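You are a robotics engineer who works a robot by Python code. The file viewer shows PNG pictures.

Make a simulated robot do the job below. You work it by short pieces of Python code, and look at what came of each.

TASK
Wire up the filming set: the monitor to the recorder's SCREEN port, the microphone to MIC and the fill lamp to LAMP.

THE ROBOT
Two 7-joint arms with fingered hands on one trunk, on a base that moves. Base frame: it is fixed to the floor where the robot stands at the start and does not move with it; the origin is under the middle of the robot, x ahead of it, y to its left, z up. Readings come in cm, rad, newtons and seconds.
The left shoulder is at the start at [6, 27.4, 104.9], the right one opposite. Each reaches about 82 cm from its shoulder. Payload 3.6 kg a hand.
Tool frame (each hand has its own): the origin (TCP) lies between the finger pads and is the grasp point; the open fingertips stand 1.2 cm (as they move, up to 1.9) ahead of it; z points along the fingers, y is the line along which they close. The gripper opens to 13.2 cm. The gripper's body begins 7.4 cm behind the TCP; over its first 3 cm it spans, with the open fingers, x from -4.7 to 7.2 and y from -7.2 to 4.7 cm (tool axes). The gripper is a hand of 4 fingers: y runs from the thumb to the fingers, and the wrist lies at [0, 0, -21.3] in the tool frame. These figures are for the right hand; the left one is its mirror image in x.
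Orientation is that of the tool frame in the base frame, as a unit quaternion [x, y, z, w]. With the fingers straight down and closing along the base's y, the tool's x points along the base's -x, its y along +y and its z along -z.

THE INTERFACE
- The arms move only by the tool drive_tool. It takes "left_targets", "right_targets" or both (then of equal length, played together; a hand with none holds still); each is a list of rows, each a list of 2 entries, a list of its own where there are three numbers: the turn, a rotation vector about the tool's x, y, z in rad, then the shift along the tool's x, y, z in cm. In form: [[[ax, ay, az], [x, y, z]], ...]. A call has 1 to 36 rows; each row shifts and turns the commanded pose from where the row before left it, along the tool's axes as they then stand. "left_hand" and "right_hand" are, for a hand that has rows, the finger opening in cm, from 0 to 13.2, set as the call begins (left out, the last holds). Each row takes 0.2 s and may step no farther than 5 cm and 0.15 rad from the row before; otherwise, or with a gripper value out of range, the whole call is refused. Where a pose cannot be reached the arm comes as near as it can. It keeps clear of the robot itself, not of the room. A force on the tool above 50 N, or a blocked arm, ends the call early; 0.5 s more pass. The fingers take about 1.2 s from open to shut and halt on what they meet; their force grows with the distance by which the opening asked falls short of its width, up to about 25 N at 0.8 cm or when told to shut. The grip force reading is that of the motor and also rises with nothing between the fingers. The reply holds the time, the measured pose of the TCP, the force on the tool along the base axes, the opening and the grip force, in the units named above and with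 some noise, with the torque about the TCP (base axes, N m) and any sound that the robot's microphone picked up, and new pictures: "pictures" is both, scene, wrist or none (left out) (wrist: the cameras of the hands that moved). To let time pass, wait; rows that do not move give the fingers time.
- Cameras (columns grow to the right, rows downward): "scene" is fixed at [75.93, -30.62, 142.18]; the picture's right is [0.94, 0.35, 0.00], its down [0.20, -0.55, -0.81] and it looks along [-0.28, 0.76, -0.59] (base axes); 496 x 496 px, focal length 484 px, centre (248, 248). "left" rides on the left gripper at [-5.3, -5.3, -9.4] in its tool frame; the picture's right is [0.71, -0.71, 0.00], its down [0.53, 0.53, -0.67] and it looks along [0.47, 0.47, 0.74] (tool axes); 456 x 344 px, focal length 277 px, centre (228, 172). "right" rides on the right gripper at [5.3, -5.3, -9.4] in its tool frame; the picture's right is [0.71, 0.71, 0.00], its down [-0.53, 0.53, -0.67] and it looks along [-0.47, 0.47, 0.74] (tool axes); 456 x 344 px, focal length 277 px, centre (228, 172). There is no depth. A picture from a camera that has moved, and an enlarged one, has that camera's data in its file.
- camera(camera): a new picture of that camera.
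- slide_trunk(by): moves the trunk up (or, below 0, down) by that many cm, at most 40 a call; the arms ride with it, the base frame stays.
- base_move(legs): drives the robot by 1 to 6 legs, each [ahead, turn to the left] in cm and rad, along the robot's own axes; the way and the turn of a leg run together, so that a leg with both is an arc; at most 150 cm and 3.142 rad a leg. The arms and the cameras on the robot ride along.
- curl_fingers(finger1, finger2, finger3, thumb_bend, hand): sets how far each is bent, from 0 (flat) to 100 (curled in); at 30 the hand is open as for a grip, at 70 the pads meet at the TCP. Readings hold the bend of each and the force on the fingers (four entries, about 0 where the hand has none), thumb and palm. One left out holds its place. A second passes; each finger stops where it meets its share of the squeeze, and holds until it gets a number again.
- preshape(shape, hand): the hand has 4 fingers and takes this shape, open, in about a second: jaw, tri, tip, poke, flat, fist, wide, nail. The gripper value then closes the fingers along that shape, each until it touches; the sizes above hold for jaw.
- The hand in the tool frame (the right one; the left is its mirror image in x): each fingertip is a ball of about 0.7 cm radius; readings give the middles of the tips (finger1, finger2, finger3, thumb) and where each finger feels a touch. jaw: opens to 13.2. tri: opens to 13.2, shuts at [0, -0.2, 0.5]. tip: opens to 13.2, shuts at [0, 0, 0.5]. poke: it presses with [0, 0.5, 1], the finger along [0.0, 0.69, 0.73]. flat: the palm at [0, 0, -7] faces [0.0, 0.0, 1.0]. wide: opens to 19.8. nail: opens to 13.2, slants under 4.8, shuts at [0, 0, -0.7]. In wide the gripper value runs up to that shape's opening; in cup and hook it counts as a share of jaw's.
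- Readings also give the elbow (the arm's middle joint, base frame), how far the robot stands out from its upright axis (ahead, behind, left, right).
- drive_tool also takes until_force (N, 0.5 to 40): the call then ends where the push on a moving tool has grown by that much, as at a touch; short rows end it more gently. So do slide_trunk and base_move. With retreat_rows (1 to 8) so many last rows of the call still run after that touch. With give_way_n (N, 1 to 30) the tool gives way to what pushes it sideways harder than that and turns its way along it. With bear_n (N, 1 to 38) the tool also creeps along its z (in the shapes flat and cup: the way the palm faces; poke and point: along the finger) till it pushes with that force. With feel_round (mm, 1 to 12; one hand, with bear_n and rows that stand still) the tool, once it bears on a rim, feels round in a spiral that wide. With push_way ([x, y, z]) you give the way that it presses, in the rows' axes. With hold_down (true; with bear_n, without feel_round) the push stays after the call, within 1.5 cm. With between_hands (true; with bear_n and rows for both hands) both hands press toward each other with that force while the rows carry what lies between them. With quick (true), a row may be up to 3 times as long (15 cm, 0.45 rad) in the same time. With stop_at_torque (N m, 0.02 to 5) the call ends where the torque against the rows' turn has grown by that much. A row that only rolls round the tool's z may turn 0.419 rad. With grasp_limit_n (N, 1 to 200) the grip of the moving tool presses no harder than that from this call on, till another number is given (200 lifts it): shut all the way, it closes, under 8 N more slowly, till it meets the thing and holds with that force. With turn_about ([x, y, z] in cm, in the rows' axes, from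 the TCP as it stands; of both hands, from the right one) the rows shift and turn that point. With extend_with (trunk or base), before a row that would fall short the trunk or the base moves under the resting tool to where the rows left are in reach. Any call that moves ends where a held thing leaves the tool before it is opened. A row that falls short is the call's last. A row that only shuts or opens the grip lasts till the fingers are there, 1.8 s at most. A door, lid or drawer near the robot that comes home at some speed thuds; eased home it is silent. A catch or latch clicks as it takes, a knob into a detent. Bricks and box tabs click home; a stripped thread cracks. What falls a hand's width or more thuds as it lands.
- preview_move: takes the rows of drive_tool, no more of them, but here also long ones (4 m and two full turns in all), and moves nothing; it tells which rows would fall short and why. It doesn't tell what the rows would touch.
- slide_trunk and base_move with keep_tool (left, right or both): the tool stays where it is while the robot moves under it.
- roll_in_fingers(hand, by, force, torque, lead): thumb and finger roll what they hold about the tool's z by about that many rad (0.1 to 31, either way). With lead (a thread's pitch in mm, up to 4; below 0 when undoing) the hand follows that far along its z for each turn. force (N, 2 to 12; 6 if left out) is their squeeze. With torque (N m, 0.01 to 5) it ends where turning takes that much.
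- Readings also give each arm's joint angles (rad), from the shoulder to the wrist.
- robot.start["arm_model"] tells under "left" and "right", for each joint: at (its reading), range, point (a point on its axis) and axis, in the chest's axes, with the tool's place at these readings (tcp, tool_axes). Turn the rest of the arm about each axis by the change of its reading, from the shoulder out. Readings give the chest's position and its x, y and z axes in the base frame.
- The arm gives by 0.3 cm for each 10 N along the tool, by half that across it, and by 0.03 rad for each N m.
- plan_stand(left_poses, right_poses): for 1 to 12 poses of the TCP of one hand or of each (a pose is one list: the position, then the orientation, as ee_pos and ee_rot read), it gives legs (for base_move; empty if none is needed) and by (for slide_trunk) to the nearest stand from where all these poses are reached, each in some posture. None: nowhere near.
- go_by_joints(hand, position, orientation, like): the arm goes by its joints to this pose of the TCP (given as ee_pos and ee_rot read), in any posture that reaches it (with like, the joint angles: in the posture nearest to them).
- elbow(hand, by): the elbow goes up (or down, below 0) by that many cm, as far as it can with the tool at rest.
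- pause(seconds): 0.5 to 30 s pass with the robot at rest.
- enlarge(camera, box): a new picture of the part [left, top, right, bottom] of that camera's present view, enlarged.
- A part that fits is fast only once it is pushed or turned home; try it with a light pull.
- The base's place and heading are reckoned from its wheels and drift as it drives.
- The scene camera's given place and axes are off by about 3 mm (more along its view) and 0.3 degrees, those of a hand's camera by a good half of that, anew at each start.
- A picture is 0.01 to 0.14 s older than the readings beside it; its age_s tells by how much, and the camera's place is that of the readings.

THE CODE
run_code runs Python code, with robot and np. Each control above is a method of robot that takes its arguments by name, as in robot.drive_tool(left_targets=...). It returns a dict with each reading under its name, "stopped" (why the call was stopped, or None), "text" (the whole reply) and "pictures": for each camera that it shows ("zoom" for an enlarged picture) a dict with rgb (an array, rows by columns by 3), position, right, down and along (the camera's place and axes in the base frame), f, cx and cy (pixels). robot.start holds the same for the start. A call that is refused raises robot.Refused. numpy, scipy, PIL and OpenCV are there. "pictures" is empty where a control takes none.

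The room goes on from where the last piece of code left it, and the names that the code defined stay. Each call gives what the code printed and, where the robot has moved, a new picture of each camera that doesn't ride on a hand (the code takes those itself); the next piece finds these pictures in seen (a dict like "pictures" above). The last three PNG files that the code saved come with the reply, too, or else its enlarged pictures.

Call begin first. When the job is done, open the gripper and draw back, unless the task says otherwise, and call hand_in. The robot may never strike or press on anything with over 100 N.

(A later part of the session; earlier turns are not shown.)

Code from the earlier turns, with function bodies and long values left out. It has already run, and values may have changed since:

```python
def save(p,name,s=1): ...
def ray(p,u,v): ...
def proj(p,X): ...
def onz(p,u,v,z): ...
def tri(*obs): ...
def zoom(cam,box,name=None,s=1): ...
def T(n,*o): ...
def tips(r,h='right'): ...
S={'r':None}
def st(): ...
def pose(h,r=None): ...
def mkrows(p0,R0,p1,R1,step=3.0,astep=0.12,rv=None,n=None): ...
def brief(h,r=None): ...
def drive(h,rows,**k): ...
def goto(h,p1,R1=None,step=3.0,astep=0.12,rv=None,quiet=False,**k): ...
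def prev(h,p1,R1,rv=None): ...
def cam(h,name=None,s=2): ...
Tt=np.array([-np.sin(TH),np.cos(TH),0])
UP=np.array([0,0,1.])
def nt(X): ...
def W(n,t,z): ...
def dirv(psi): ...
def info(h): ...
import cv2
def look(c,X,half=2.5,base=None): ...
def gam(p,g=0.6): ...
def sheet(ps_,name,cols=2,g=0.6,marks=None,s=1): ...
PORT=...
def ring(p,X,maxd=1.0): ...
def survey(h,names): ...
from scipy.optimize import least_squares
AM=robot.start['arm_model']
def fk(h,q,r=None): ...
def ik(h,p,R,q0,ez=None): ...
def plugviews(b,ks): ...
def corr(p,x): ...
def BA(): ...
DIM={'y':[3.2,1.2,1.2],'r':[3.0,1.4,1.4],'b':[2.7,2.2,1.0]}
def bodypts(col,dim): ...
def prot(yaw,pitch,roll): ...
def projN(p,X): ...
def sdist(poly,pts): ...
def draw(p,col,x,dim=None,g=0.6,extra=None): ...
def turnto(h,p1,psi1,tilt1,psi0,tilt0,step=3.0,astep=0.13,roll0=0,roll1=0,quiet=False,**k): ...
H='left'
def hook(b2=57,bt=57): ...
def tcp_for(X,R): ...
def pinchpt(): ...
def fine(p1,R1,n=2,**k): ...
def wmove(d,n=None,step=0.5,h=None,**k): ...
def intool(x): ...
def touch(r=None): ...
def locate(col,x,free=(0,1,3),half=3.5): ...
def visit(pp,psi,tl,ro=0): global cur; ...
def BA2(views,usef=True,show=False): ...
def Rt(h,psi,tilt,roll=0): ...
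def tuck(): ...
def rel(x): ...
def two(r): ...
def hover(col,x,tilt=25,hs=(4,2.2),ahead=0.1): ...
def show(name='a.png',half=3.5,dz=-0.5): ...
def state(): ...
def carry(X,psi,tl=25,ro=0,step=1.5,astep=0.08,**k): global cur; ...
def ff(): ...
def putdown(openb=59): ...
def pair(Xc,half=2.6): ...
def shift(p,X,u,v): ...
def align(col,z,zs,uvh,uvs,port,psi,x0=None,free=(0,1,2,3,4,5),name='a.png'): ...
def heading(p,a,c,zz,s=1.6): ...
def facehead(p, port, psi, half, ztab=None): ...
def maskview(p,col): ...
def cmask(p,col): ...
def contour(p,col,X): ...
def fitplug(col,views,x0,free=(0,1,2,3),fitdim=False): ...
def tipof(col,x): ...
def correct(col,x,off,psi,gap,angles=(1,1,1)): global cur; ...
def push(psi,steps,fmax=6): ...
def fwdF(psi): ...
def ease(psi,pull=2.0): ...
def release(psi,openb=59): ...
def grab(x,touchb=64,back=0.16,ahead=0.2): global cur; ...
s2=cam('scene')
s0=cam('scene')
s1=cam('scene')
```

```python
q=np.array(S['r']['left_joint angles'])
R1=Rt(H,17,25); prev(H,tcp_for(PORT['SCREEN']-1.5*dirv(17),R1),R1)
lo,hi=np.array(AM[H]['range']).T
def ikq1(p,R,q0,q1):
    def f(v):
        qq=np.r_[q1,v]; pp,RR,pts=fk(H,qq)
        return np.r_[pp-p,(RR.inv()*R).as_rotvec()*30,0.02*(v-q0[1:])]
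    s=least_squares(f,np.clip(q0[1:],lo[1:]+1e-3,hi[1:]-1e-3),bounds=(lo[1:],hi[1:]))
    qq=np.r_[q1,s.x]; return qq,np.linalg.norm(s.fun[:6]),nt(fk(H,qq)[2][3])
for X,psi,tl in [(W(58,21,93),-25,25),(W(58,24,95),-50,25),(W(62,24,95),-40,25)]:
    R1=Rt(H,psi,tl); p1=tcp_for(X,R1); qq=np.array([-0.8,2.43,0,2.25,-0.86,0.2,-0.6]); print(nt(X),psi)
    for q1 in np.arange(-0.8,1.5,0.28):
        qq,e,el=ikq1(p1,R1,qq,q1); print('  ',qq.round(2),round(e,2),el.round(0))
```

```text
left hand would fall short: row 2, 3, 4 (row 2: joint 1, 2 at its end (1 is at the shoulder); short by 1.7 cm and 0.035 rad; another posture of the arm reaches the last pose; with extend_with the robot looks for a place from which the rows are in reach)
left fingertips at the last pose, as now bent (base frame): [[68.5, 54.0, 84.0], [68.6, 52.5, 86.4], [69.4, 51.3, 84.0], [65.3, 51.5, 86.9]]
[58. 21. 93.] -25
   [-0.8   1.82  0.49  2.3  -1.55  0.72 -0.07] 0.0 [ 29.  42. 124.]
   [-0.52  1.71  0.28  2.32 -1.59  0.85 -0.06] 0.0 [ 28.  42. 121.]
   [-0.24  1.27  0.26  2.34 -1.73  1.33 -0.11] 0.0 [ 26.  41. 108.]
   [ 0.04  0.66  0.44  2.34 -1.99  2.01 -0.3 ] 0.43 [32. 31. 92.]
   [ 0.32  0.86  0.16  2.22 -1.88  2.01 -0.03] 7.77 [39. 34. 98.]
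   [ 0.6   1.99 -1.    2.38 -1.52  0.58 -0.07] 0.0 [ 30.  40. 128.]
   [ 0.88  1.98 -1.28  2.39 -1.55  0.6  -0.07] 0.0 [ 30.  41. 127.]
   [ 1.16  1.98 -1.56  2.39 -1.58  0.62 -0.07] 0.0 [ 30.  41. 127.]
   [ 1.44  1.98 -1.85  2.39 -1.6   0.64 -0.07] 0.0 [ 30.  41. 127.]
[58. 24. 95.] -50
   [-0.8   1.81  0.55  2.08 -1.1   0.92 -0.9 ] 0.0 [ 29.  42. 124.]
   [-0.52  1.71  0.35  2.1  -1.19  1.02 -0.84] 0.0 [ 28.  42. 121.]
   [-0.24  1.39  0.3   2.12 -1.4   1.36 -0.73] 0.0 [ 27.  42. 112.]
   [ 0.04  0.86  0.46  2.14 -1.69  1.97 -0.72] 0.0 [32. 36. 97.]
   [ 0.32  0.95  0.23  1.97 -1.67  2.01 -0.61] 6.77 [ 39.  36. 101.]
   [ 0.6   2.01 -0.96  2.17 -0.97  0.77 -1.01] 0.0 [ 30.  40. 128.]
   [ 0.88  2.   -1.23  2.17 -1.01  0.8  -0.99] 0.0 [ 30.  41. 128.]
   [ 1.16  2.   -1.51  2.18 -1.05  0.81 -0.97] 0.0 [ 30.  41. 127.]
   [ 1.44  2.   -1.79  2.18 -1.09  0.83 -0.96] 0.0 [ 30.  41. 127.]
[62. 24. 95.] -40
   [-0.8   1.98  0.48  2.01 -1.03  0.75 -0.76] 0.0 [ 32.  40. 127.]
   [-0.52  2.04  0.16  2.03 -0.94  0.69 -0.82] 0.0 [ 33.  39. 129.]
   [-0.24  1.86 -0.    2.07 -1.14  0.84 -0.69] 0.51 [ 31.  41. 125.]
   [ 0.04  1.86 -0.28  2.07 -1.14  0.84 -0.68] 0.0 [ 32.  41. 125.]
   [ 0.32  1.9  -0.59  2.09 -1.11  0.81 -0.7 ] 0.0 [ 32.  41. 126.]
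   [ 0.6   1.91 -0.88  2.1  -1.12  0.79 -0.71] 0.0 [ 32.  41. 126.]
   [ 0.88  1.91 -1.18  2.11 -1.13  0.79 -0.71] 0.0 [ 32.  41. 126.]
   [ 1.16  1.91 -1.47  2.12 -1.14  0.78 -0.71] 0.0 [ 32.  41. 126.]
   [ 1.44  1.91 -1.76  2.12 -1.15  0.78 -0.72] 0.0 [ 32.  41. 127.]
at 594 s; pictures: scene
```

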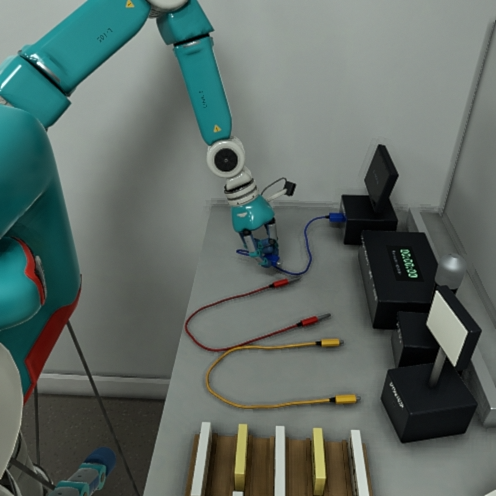

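```python
carry(W(63,24,92),-25)
p1,R1=pose(H); q=np.array(S['r']['left_joint angles'])
p0f,R0f,_=fk(H,q)
def dev(qa,qb):
    out=[]
    for s in np.linspace(0,1,9):
        pp,RR,pts=fk(H,qa+(qb-qa)*s); out.append(np.r_[nt(pp-p0f),np.degrees((RR.inv()*R0f).magnitude()),nt(pts[3])[1]])
    return np.array(out).round(1)
qt,e,el=ikq1(p0f,R0f,np.array([1.3,1.8,-1.6,2.1,-1.4,0.7,-0.3]),1.3); print(qt,e,el); print(dev(q,qt))
```

```text
stop None err [0.23 0.19 0.22] 0.004 F [-0.18, -0.04, -0.18]
left nt [63.14 24.24 92.63] elbow [ 37.7  35.1 133.7] q [-0.632, 2.311, 0.037, 2.068, -0.689, 0.298, -0.756]
bend [65.0, 85.0, 65.0, 100.0] f1 [-1.5   0.54] f3 [1.41 0.52] f2 [-0.7 -1.7] th [ 2.2 -3.8] ff [8.6, 0.0, 8.6, 0.1, 0.0, 0.1]
[ 1.3    1.869 -1.691  2.158 -1.411  0.637 -0.263] 4.3196521134038405e-06 [ 33.343  40.891 125.869]
[[ 0.   0.   0.   0.  35.2]
 [-0.3  3.1  1.7  3.8 36.2]
 [-0.9  5.2  2.6  6.6 37.2]
 [-1.4  6.2  2.7  8.3 38.3]
 [-1.6  6.1  2.2  8.9 39.3]
 [-1.5  5.2  1.5  8.4 40.1]
 [-1.1  3.6  0.8  6.7 40.7]
 [-0.6  1.7  0.2  3.9 41. ]
 [ 0.   0.   0.   0.  40.9]]
at 596 s; pictures: scene
```

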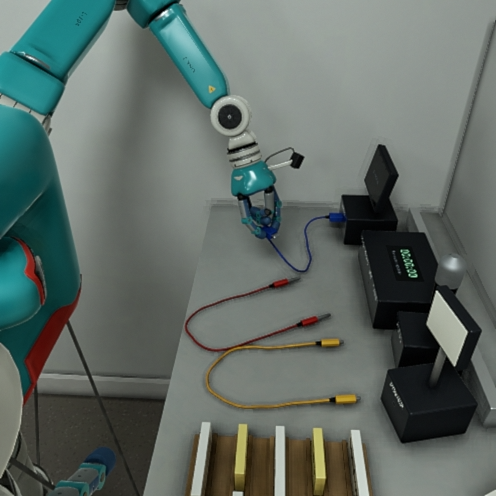

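```python
r=robot.go_by_joints(hand='left',position=p1.tolist(),orientation=R1.as_quat().tolist(),like=qt.tolist()); S['r']=r; st(); info(H); print(two(S['r']))
if S['r']['left_joint angles'][0]>0.9:
    carry(W(66,27,88),0)
    s0=cam('scene')
    carry(W(72,29.5,85),17)
    s1=cam('scene')
    carry(PORT['SCREEN']-4.3*dirv(17)+[0,0,0.4],17)
    robot.pause(seconds=1)
    b,z,zs=pair(PORT['SCREEN']-2.5*dirv(17),3.6)
    sheet([s0,s1],'b.png',cols=2,g=0.8)
    sheet([z,zs],'a.png',cols=2,g=0.55,s=1.6)
```

```text
left nt [63.11 24.1  92.65] elbow [ 33.   41.2 125.8] q [1.08, 1.868, -1.456, 2.159, -1.412, 0.651, -0.253]
bend [65.0, 85.0, 65.0, 100.0] f1 [-1.5   0.54] f3 [1.41 0.52] f2 [-0.7 -1.7] th [ 2.2 -3.8] ff [8.2, 0.1, 8.4, 0.1, 0.0, 0.0]
stop None err [0.03 0.02 0.08] 0.003 F [-0.08, 0.05, -0.44]
left nt [65.85 27.07 88.49] elbow [ 35.5  41.1 123.5] q [0.998, 1.766, -1.47, 2.103, -1.848, 0.597, 0.476]
bend [65.0, 85.0, 65.0, 100.0] f1 [-1.5   0.54] f3 [1.41 0.52] f2 [-0.7 -1.7] th [ 2.3 -3.8] ff [8.3, 0.1, 8.3, 0.0, 0.1, 0.1]
stop None err [ 0.19  0.08 -0.19] 0.002 F [-0.16, -0.22, -0.39]
left nt [72.02 29.52 85.22] elbow [ 40.5  40.1 119.8] q [0.979, 1.564, -1.433, 1.868, -1.977, 0.689, 0.806]
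bend [65.0, 85.0, 65.0, 100.0] f1 [-1.5   0.54] f3 [1.41 0.52] f2 [-0.7 -1.7] th [ 2.2 -3.8] ff [8.2, 0.0, 8.4, 0.0, 0.1, 0.0]
stop None err [-0.09 -0.13  0.33] 0.002 F [0.14, 0.14, -0.18]
left nt [78.02 29.89 85.09] elbow [ 45.   38.3 117.6] q [1.089, 1.419, -1.475, 1.623, -1.815, 0.709, 0.637]
bend [65.0, 85.0, 65.0, 100.0] f1 [-1.5   0.54] f3 [1.41 0.52] f2 [-0.7 -1.7] th [ 2.3 -3.8] ff [8.4, 0.1, 8.3, 0.1, 0.0, 0.0]
at 608 s; pictures: scene, b.png, a.png
```

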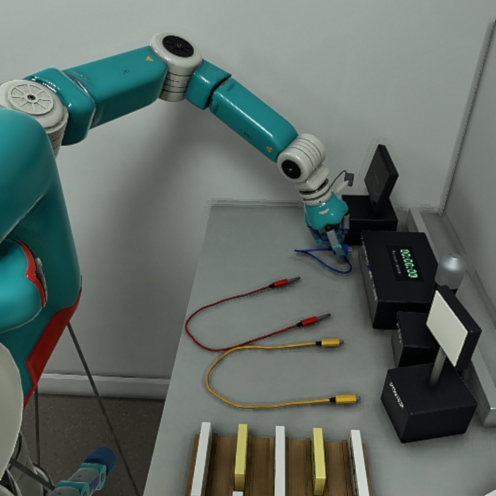

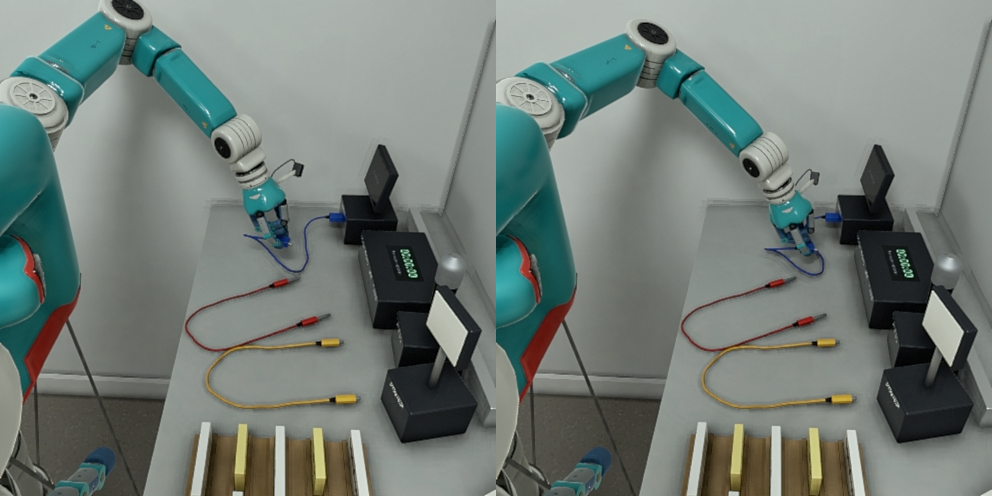

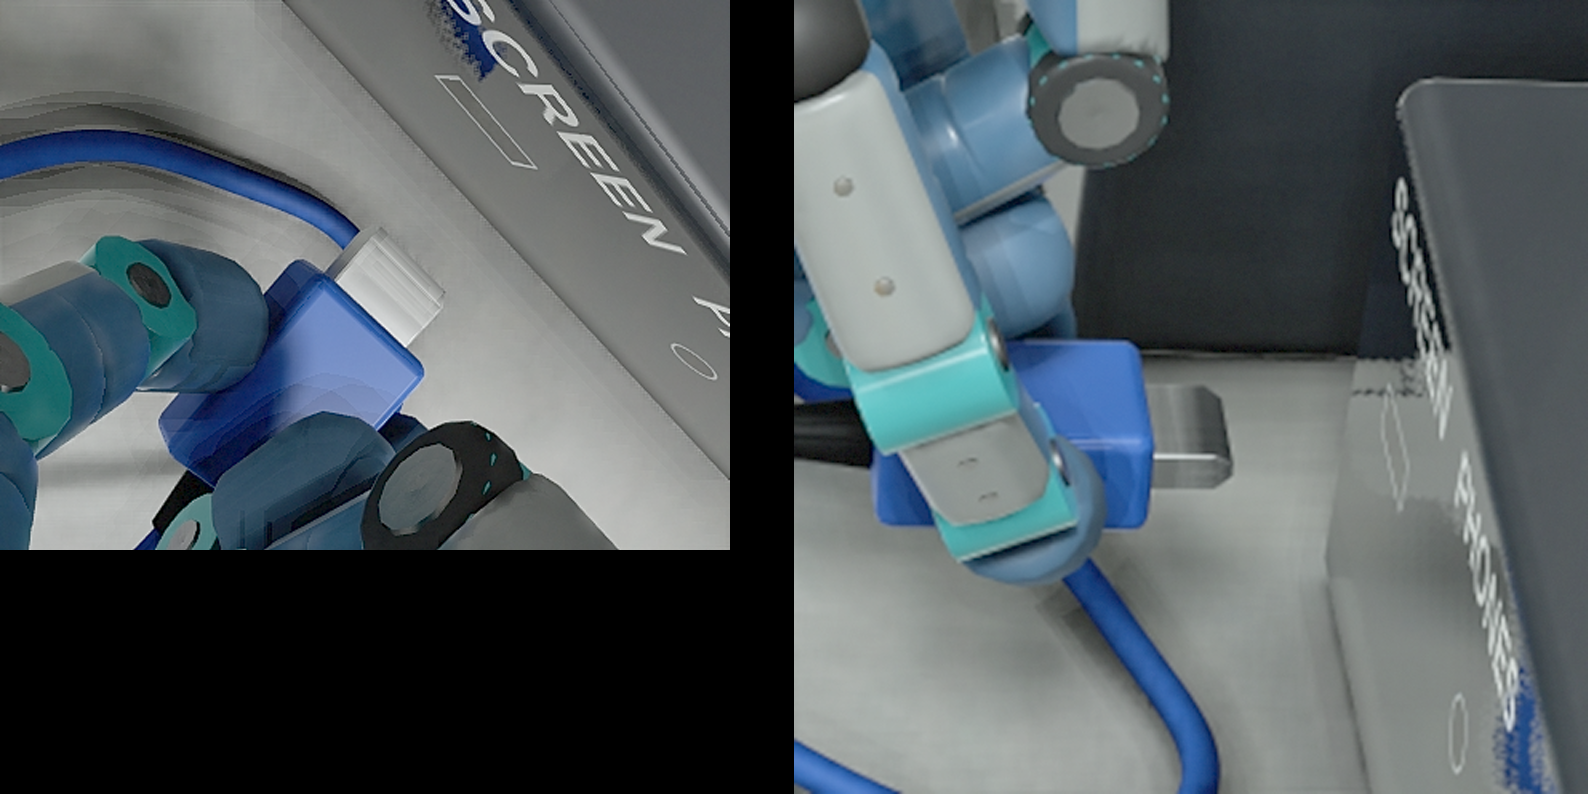

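```python
x,off,Xp,zs2=align('b',z,zs,(485/1.6,121/1.6),(601/1.6,446/1.6),'SCREEN',17.0,name='b.png')
SH=zs2['position']-zs['position']
if abs(x[4])<6 and abs(x[5])<6 and abs(x[3]-17)<6:
    x1=correct('b',x,off,17.0,0.7)
    b,z,zs=pair(Xp-1.8*dirv(17),3.0)
    sheet([z,zs],'a.png',cols=2,g=0.55,s=1.6,marks=[Xp,Xp-SH])
```

```text
port [70.2   52.805 83.949] scene shift [0.162 0.267 0.362] fit [66.189 51.258 84.146 16.224  0.966 -2.159] 0.016
tip-port fwd,left,up [-1.93 -0.34  0.24] yaw err -0.8 rel [ 0.08 -0.22 -0.54]
at 610 s; pictures: scene, b.png, a.png
```

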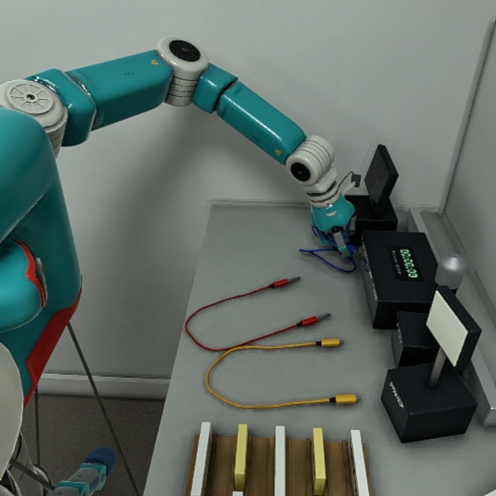

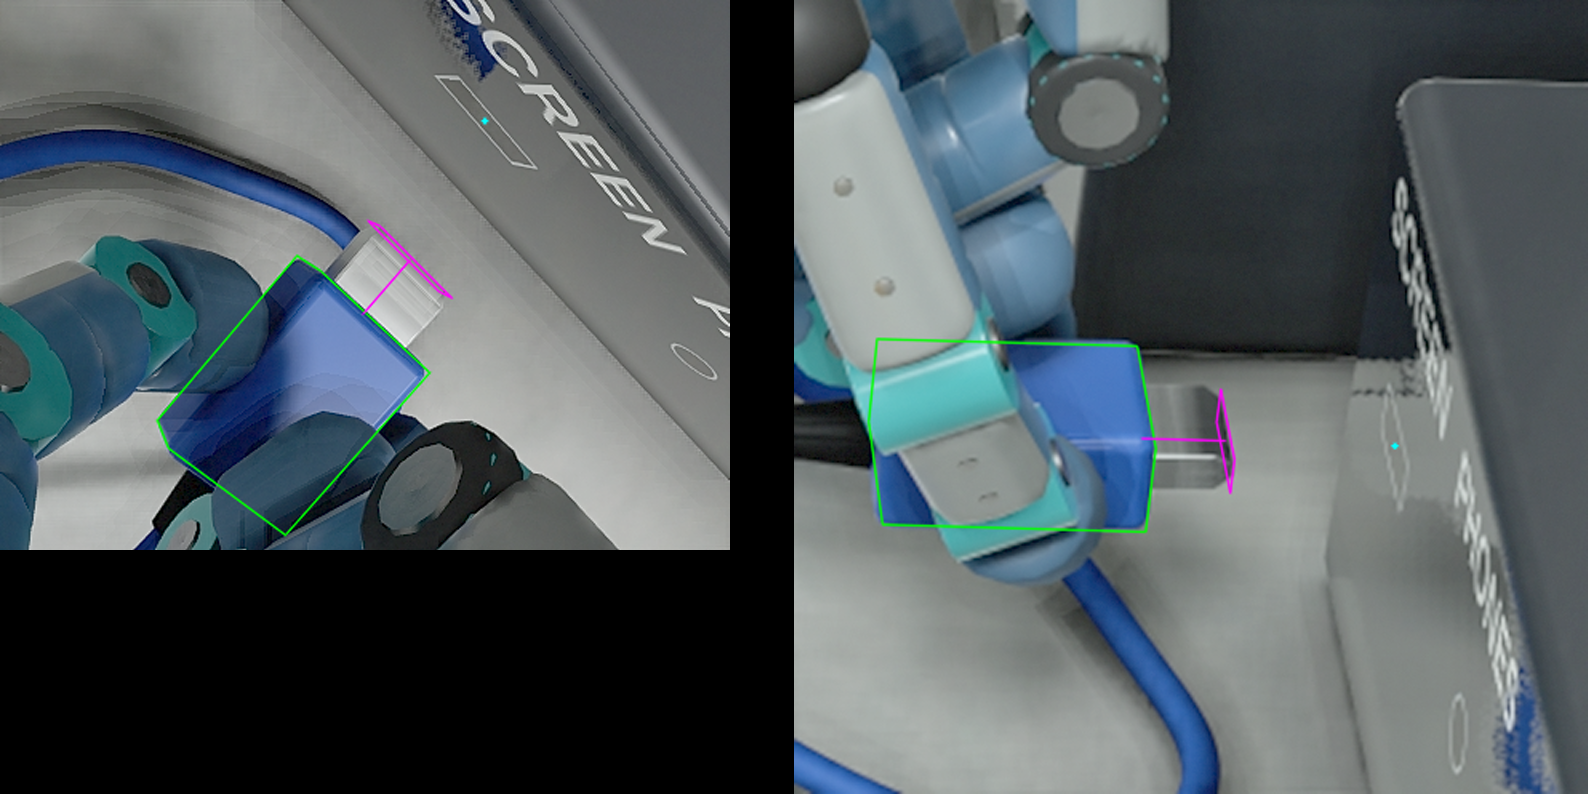

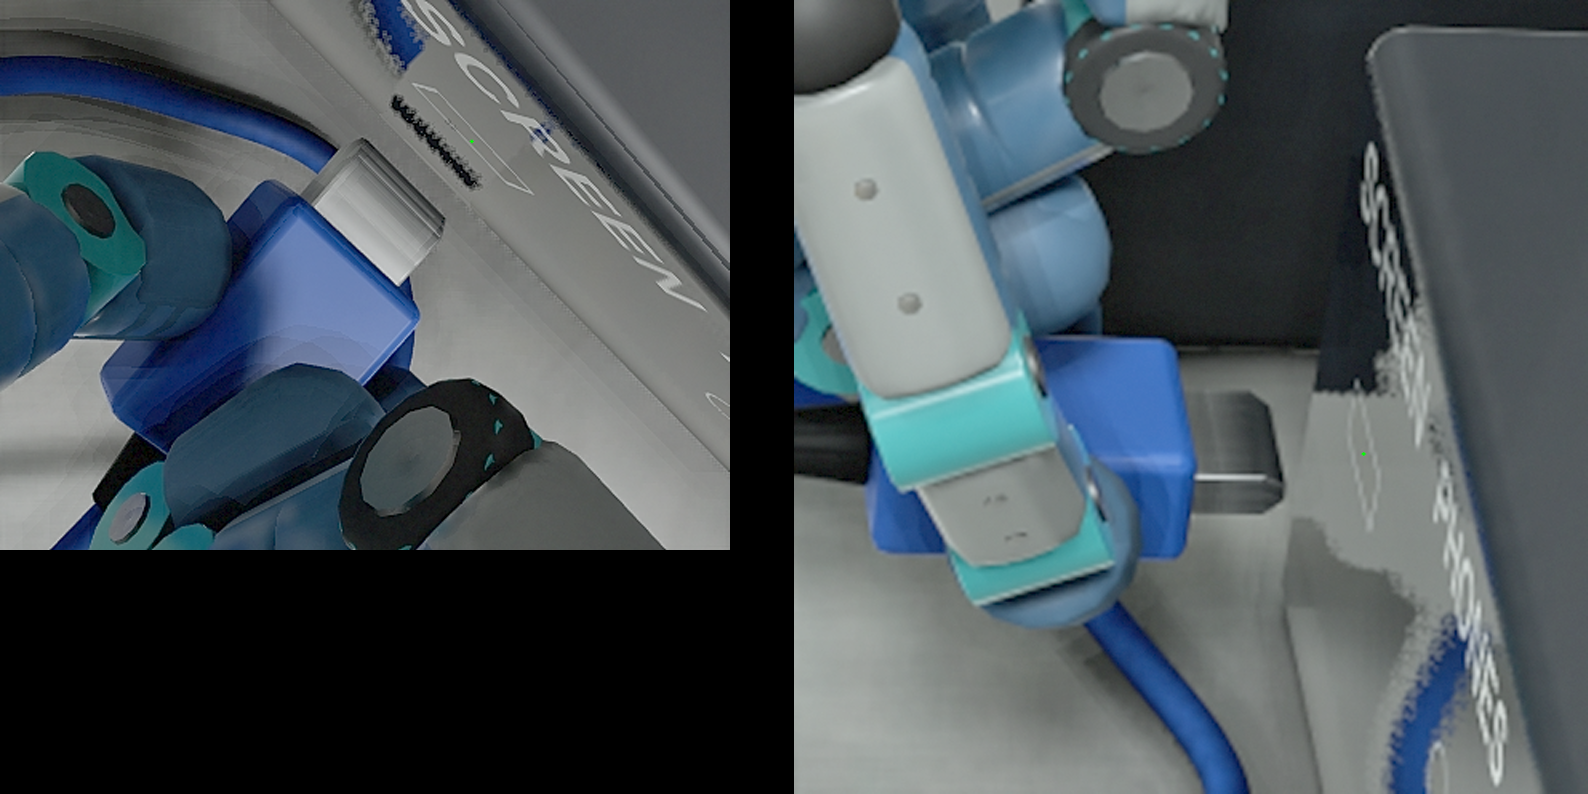

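```python
import inspect
def contour(p,col,X):
    m=cmask(p,col).astype(np.uint8); sc=p['f']/((X-p['position'])@p['along'])
    im=cv2.GaussianBlur(p['rgb'].astype(np.float32),(0,0),1.0); mx=im.max(2); mn=im.min(2)
    grey=((mx-mn)<0.2*mx+2)&(mx>8)
    m=cv2.morphologyEx(m,cv2.MORPH_OPEN,np.ones((3,3),np.uint8))
    cs,_=cv2.findContours(m,cv2.RETR_EXTERNAL,cv2.CHAIN_APPROX_NONE)
    cs=[c[:,0] for c in cs if cv2.contourArea(c)>0.08*sc*sc]
    if not cs: return None
    pts=np.concatenate(cs); Hh,Wd=m.shape
    sm=cv2.GaussianBlur(m.astype(np.float32),(0,0),2); gy,gx=np.gradient(sm)
    nn=-np.c_[gx[pts[:,1],pts[:,0]],gy[pts[:,1],pts[:,0]]]; nn/=np.linalg.norm(nn,axis=1)[:,None]+1e-9
    o=np.round(pts+nn*5).astype(int); ok=(o[:,0]>=0)&(o[:,1]>=0)&(o[:,0]<Wd)&(o[:,1]<Hh)&(np.linalg.norm(pts-proj(p,X),axis=1)<(2.0 if col=='b' else 1.8)*sc)
    pts=pts[ok];o=o[ok]; pts=pts[grey[o[:,1],o[:,0]]]
    if len(pts)<10: return None
    return pts[::2]+0.5,sc
x,off,Xp,zs2=align('b',z,zs,(471.5/1.6,139/1.6),(570/1.6,455/1.6),'SCREEN',17.0,x0=x1)
SH=zs2['position']-zs['position']
```

```text
port [70.208 52.83  83.949] scene shift [0.166 0.281 0.382] fit [67.139 52.109 83.794 17.012  0.039  4.134] 0.015
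tip-port fwd,left,up [-0.79  0.21 -0.15] yaw err 0.0 rel [ 0.06 -0.04 -0.42]
at 610 s; pictures: a.png
```

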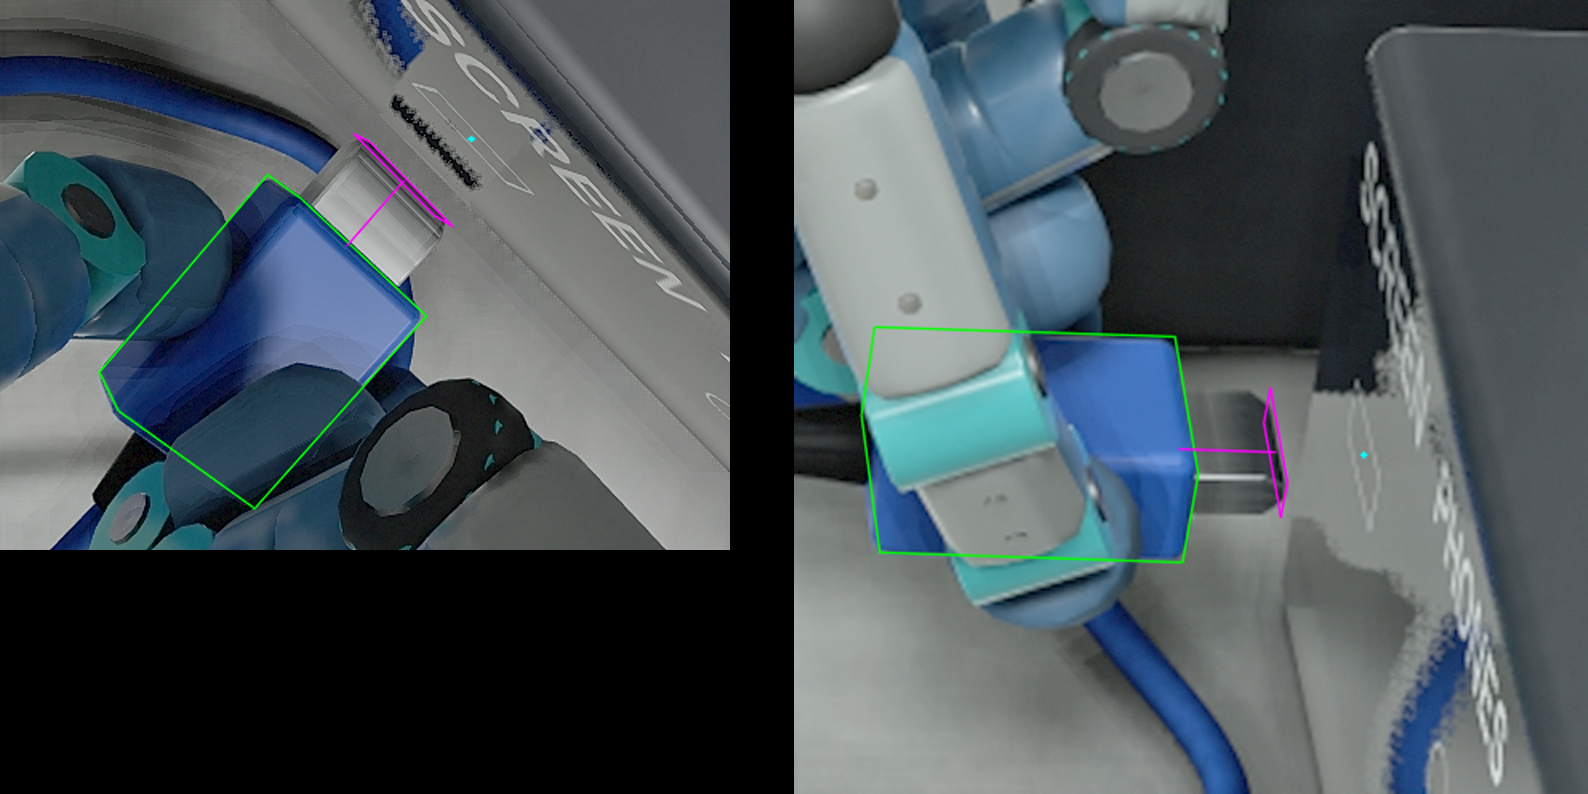

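```python
x1=correct('b',x,off*[1,0.85,0.85],17.0,0.6)
b,z,zs=pair(Xp-1.8*dirv(17),3.0)
x,off,Xp_,zs2=align('b',z,zs,proj(z,Xp),proj(zs,Xp-SH),'SCREEN',17.0,x0=x1)
```

```text
port [70.208 52.83  83.949] scene shift [0.166 0.281 0.382] fit [67.395 51.974 83.995 14.598 -5.702  2.849] 0.028
tip-port fwd,left,up [-0.6  -0.09 -0.19] yaw err -2.4 rel [ 0.16 -0.29 -0.38]
at 612 s; pictures: scene, a.png
```

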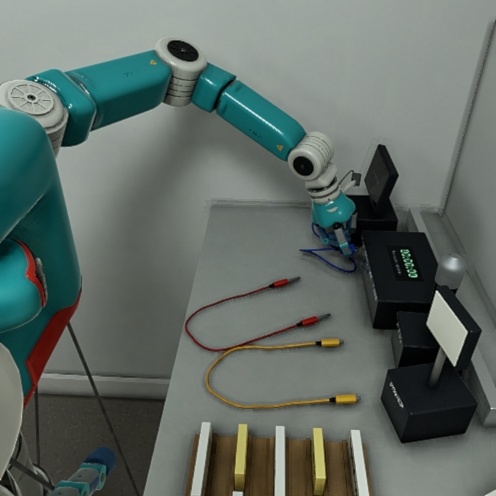

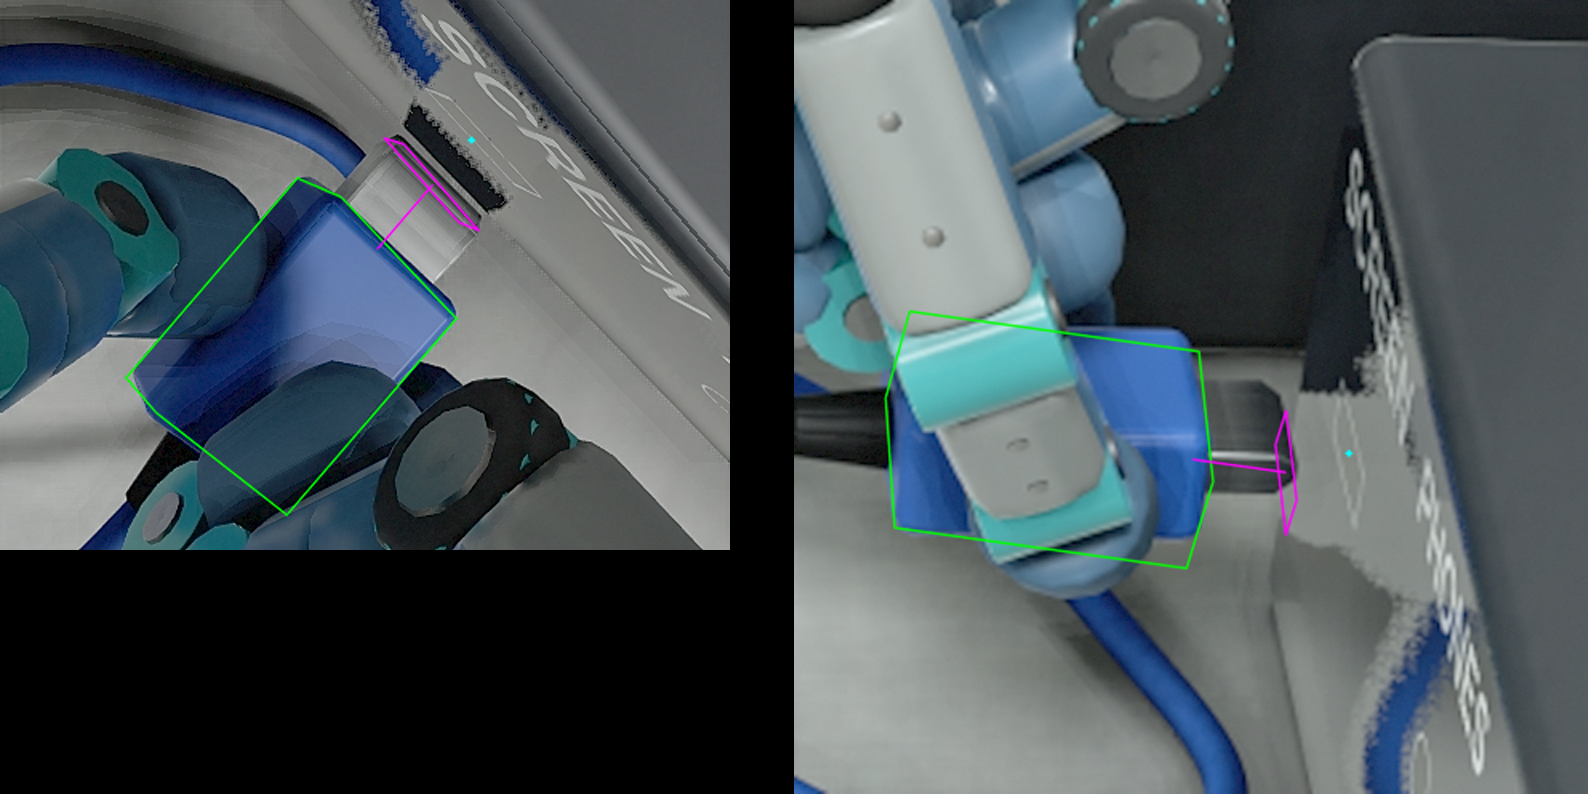

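```python
def fitplug(col,views,x0,free=(0,1,2,3),fitdim=False):
    x0=np.array(x0,float); cs=[contour(p,col,x0[:3]) for p in views]; free=list(free); B=bodypts(col,DIM[col]); nf=len(free)
    def f(v):
        x=x0.copy(); x[free]=v; P=prot(*x[3:6]).apply(B)+x[:3]
        return np.concatenate([(sdist(projN(p,P),c[0])+0.5)/c[1] for p,c in zip(views,cs) if c is not None]+[(v-x0[free])*np.array([.02,.02,.02,.004,.004,.004])[free]])
    xs=np.array([1,1,1,20,20,20])[free]; rng=np.random.default_rng(0); best=None
    for k in range(14):
        v=x0[free]+(rng.normal(size=nf)*np.array([.2,.2,.25,1.5,1.5,1.5])[free] if k else 0)
        for s in ([0.2,0.07,0.03] if k%2==0 else [0.07,0.03]): o=least_squares(f,v,x_scale=xs,loss='cauchy',f_scale=s); v=o.x
        if best is None or o.cost<best.cost: best=o
    x=x0.copy(); x[free]=best.x; r=f(best.x); return x,np.array(DIM[col]),float(np.median(np.abs(r)))
x,off,Xp,zs2=align('b',z,zs,(485/1.6,142/1.6),(555/1.6,454/1.6),'SCREEN',17.0,x0=x1)
SH=zs2['position']-zs['position']
```

```text
port [70.334 52.726 83.949] scene shift [0.286 0.255 0.334] fit [67.455 52.024 84.079 17.736  0.119  8.584] 0.015
tip-port fwd,left,up [-0.6   0.2   0.13] yaw err 0.7 rel [ 0.24 -0.26 -0.3 ]
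at 612 s; pictures: a.png
```

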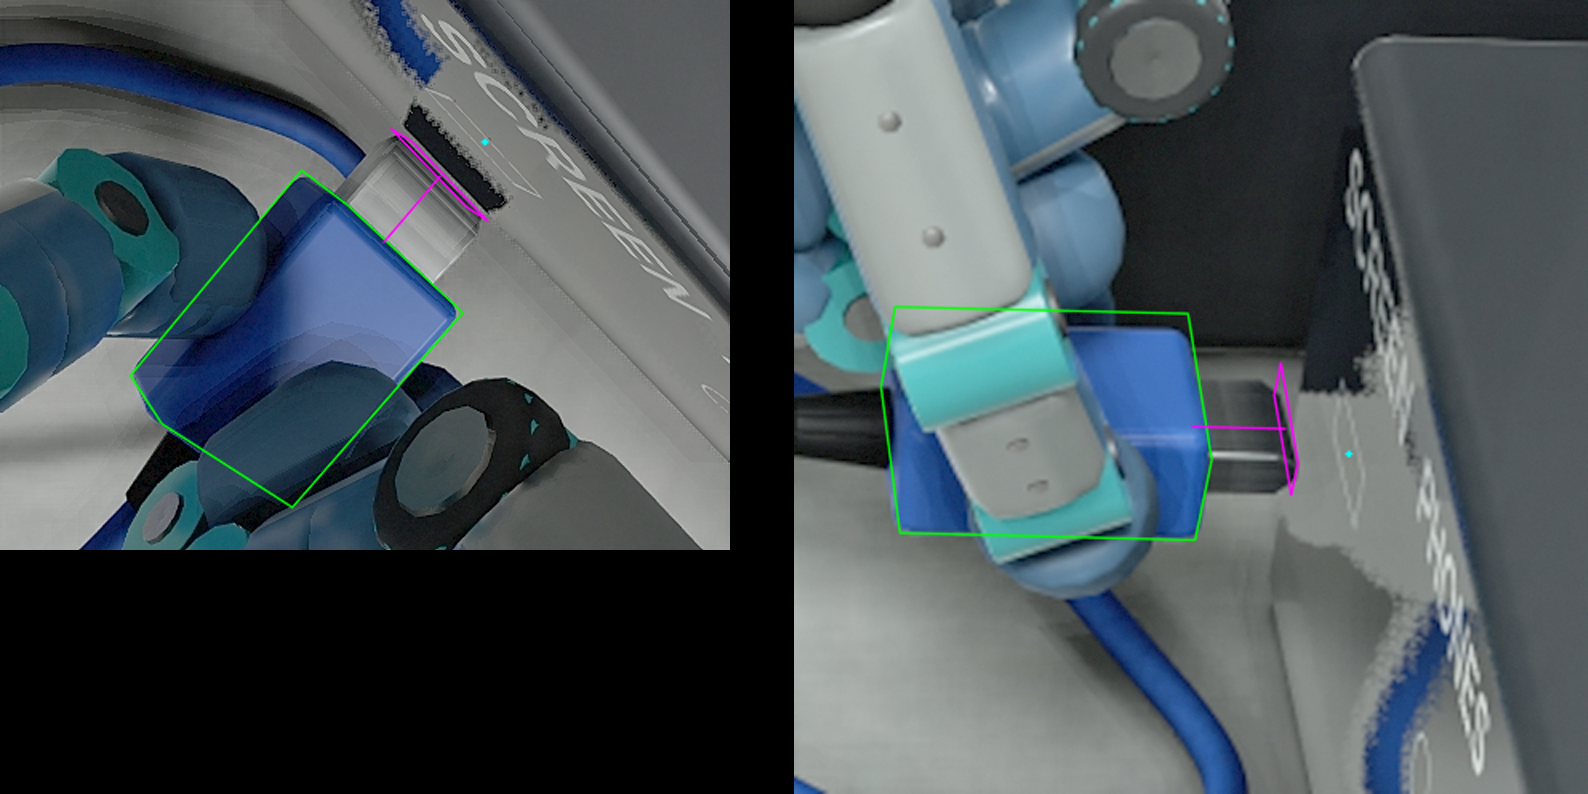

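```python
print(zs['rgb'][185:200:3,215])
def contour(p,col,X):
    m=cmask(p,col).astype(np.uint8); sc=p['f']/((X-p['position'])@p['along'])
    im=cv2.GaussianBlur(p['rgb'].astype(np.float32),(0,0),1.0); mx=im.max(2); mn=im.min(2)
    grey=((mx-mn)<np.maximum(0.2*mx+2,8))
    m=cv2.morphologyEx(m,cv2.MORPH_OPEN,np.ones((3,3),np.uint8))
    cs,_=cv2.findContours(m,cv2.RETR_EXTERNAL,cv2.CHAIN_APPROX_NONE)
    cs=[c[:,0] for c in cs if cv2.contourArea(c)>0.08*sc*sc]
    if not cs: return None
    pts=np.concatenate(cs); Hh,Wd=m.shape
    sm=cv2.GaussianBlur(m.astype(np.float32),(0,0),2); gy,gx=np.gradient(sm)
    nn=-np.c_[gx[pts[:,1],pts[:,0]],gy[pts[:,1],pts[:,0]]]; nn/=np.linalg.norm(nn,axis=1)[:,None]+1e-9
    o=np.round(pts+nn*5).astype(int); ok=(o[:,0]>=0)&(o[:,1]>=0)&(o[:,0]<Wd)&(o[:,1]<Hh)&(np.linalg.norm(pts-proj(p,X),axis=1)<(2.0 if col=='b' else 1.8)*sc)
    pts=pts[ok];o=o[ok]; pts=pts[grey[o[:,1],o[:,0]]]
    if len(pts)<10: return None
    return pts[::2]+0.5,sc
x,off,Xp,zs2=align('b',z,zs,(485/1.6,142/1.6),(555/1.6,454/1.6),'SCREEN',17.0,x0=x1)
```

```text
[[3 4 4]
 [4 5 5]
 [4 5 6]
 [4 5 5]
 [5 5 5]]
port [70.334 52.726 83.949] scene shift [0.286 0.255 0.334] fit [67.466 52.01  84.009 17.332  0.296 -0.685] 0.016
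tip-port fwd,left,up [-0.6   0.17  0.07] yaw err 0.3 rel [ 0.24 -0.28 -0.37]
at 612 s; pictures: a.png
```

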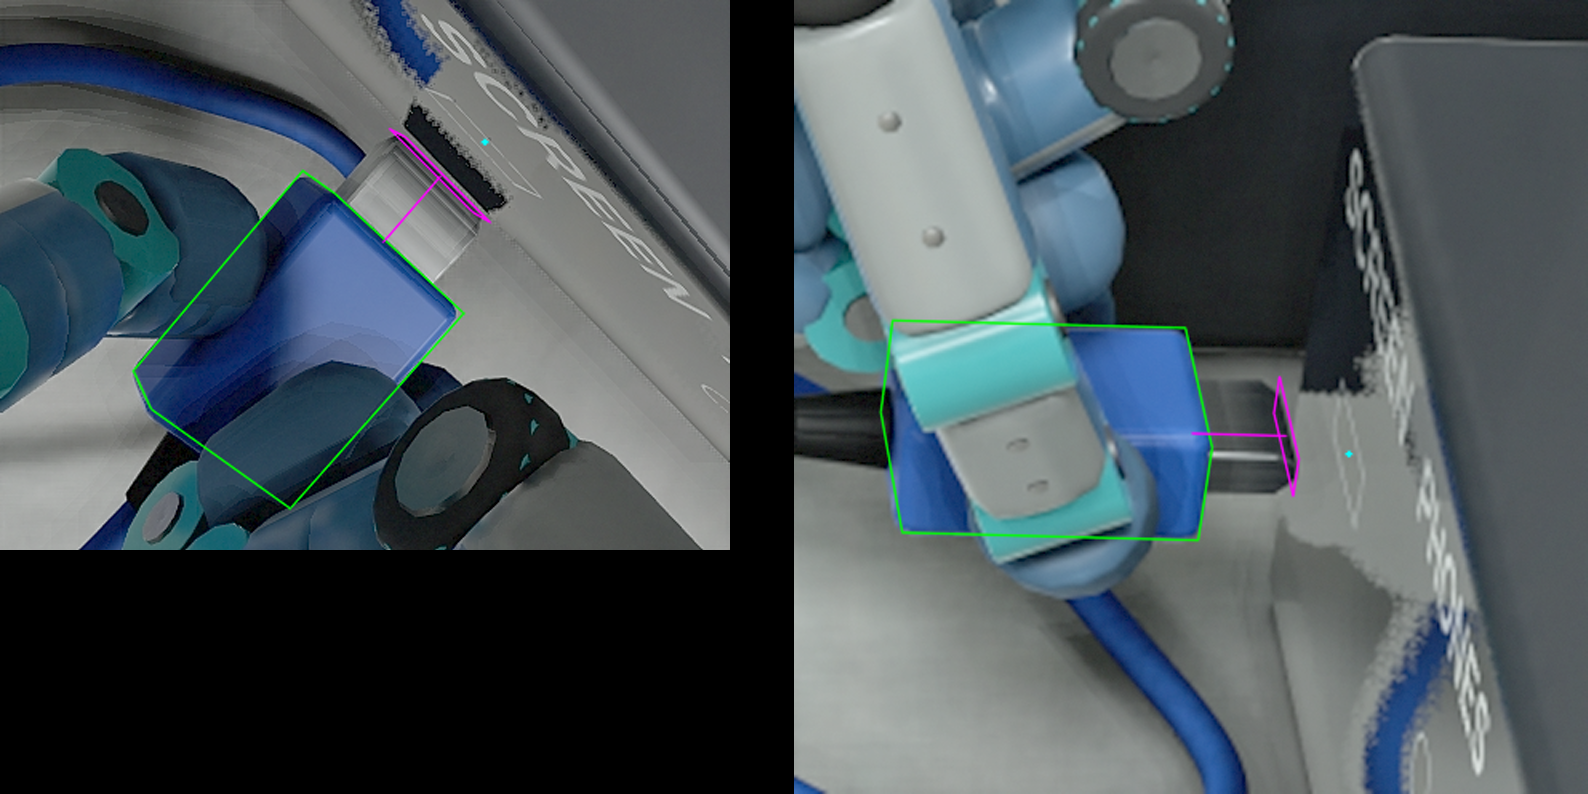

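```python
x1=correct('b',x,off,17.0,0.55,angles=(0,0,0))
b,z,zs=pair(Xp-1.8*dirv(17),3.0)
x,off,Xp_,zs2=align('b',z,zs,proj(z,Xp),proj(zs,Xp-SH),'SCREEN',17.0,x0=x1)
```

```text
port [70.334 52.726 83.949] scene shift [0.286 0.255 0.334] fit [67.572 51.973 83.785 17.36   0.681 -1.329] 0.043
tip-port fwd,left,up [-0.51  0.1  -0.14] yaw err 0.4 rel [ 0.11 -0.09 -0.42]
at 614 s; pictures: scene, a.png
```

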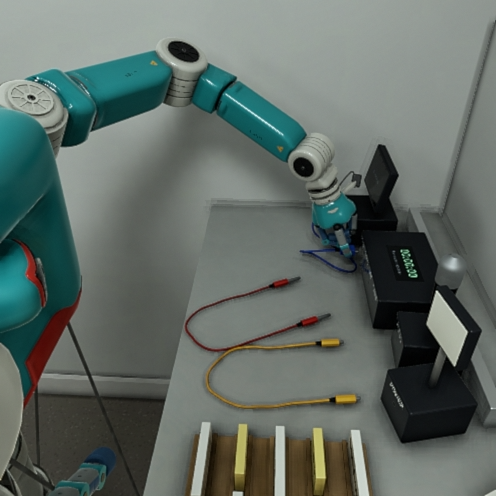

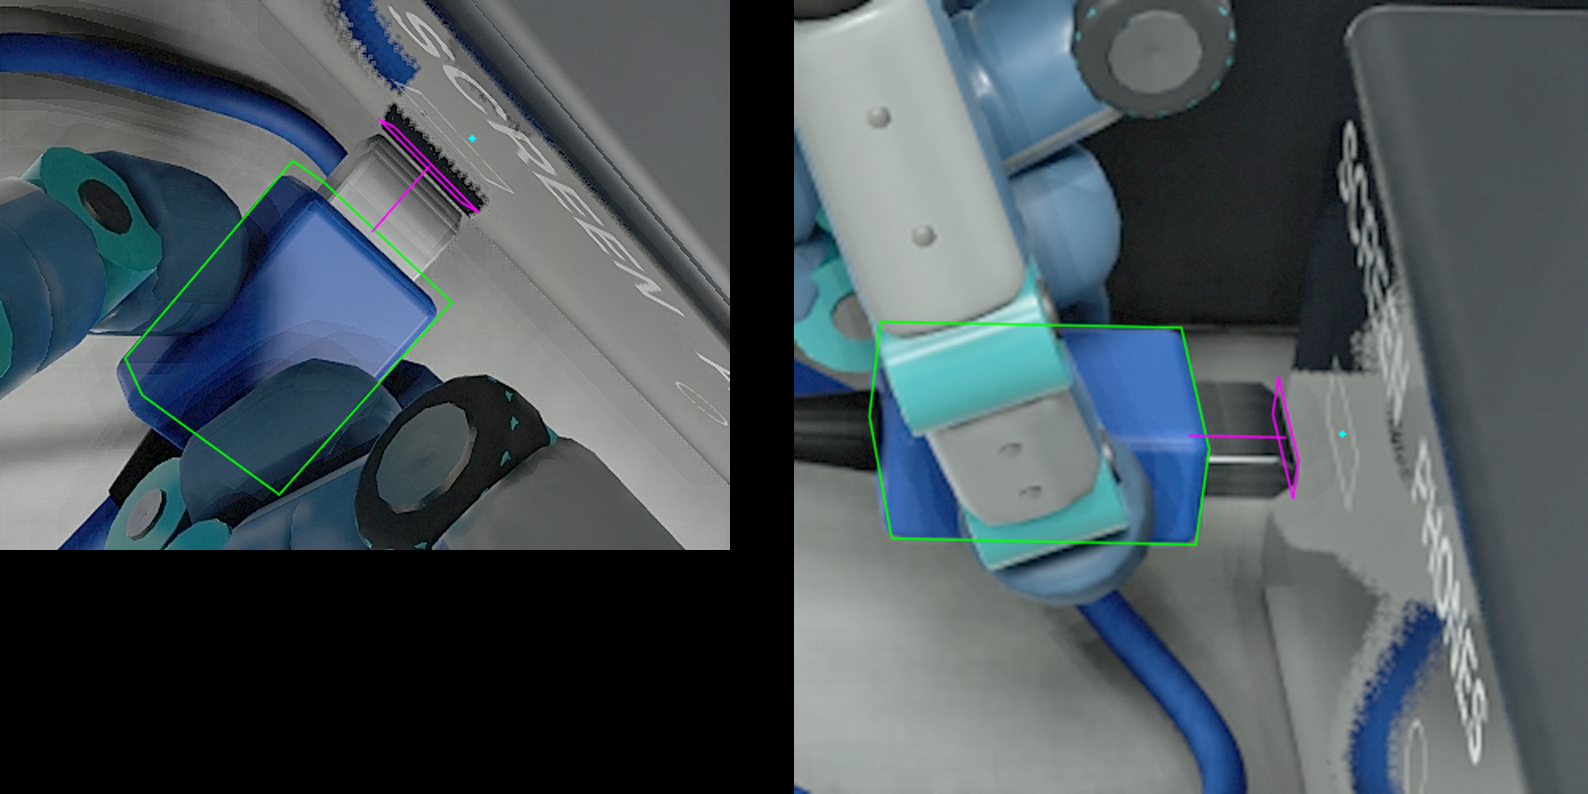

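```python
x,off,Xp,zs2=align('b',z,zs,(457/1.6,138.5/1.6),(549/1.6,435/1.6),'SCREEN',17.0,x0=x1)
SH=zs2['position']-zs['position']
```

```text
port [70.181 52.825 83.949] scene shift [0.132 0.285 0.391] fit [67.428 51.969 83.87  17.372  0.171 -0.944] 0.016
tip-port fwd,left,up [-0.53  0.   -0.07] yaw err 0.4 rel [-0.03 -0.05 -0.34]
at 614 s; pictures: a.png
```

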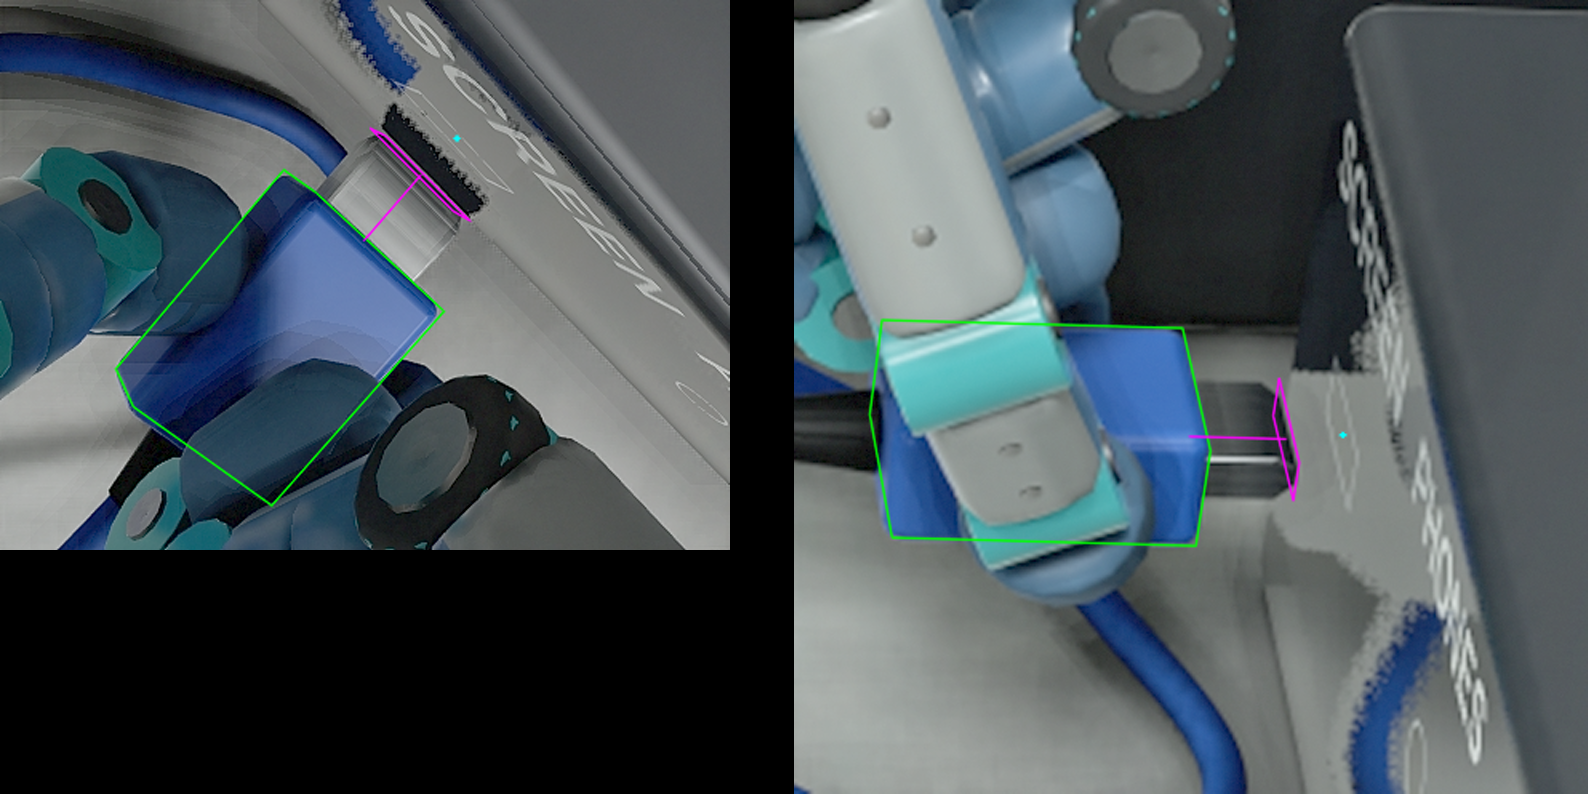

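```python
def push(psi,steps,fmax=6,up=0,left=0,stop_snap=True):
    d=dirv(psi); l=np.cross(UP,d); tot=0; snapped=False
    for i,s in enumerate(steps):
        r=wmove(d*s+(UP*up+l*left if i==0 else 0),step=0.1); t=r['text']; stp=r['stopped']; tot+=s; st(); F=np.array(S['r'][H+'_mean force'])
        snd=[x for x in (t+'\n'+S['r']['text']).split('\n') if 'heard' in x]
        print(round(tot,2),'F',np.array([F@d,F@l,F[2]]).round(1),'fwd',round((pinchpt()-Xp)@d,2),S['r'][H+'_finger forces'],stp,snd)
        if snd: snapped=True
        if abs(F@d)>fmax or stp or (snd and stop_snap): break
    touch(); return snapped
def view(psi,back=1.3,half=3.0,name='a.png'):
    b,z,zs=pair(Xp-back*dirv(psi),half)
    sheet([z,zs],name,cols=2,g=0.55,s=1.6,marks=[Xp,Xp-SH]); return b,z,zs
push(17,[0.3,0.2,0.15,0.15,0.15,0.15,0.15,0.15],5.5,up=0.05)
b,z,zs=view(17)
```

```text
0.3 F [ 0.   0.1 -0.1] fwd -2.8 [8.2, 0.0, 8.4, 0.0, 0.0, 0.0] None []
0.5 F [-0.1 -0.  -0.1] fwd -2.66 [8.4, 0.0, 8.5, 0.1, 0.0, 0.1] None []
0.65 F [-0.5  0.5  0.1] fwd -2.42 [8.5, 0.1, 8.4, 0.1, 0.0, 0.0] None []
0.8 F [-1.4 -0.2  0.1] fwd -2.34 [8.4, 0.0, 8.5, 0.0, 0.0, 0.0] None []
0.95 F [-3.   0.4  0. ] fwd -2.18 [8.9, 0.1, 8.5, 0.0, 0.0, 0.1] None []
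1.1 F [-4.7  0.2  0.4] fwd -2.08 [9.0, 0.1, 9.0, 0.1, 0.1, 0.0] None []
1.25 F [-5.3  0.6  0.3] fwd -2.05 [9.4, 0.0, 8.7, 0.0, 0.0, 0.1] None []
1.4 F [-8.5  1.   0.5] fwd -1.79 [10.0, 0.0, 9.0, 0.0, 0.0, 0.0] None []
['left_touch: [[-1.0, 0.0, 0.62], -, [0.99, 0.05, 0.5], -]']
at 624 s; pictures: scene, a.png
```

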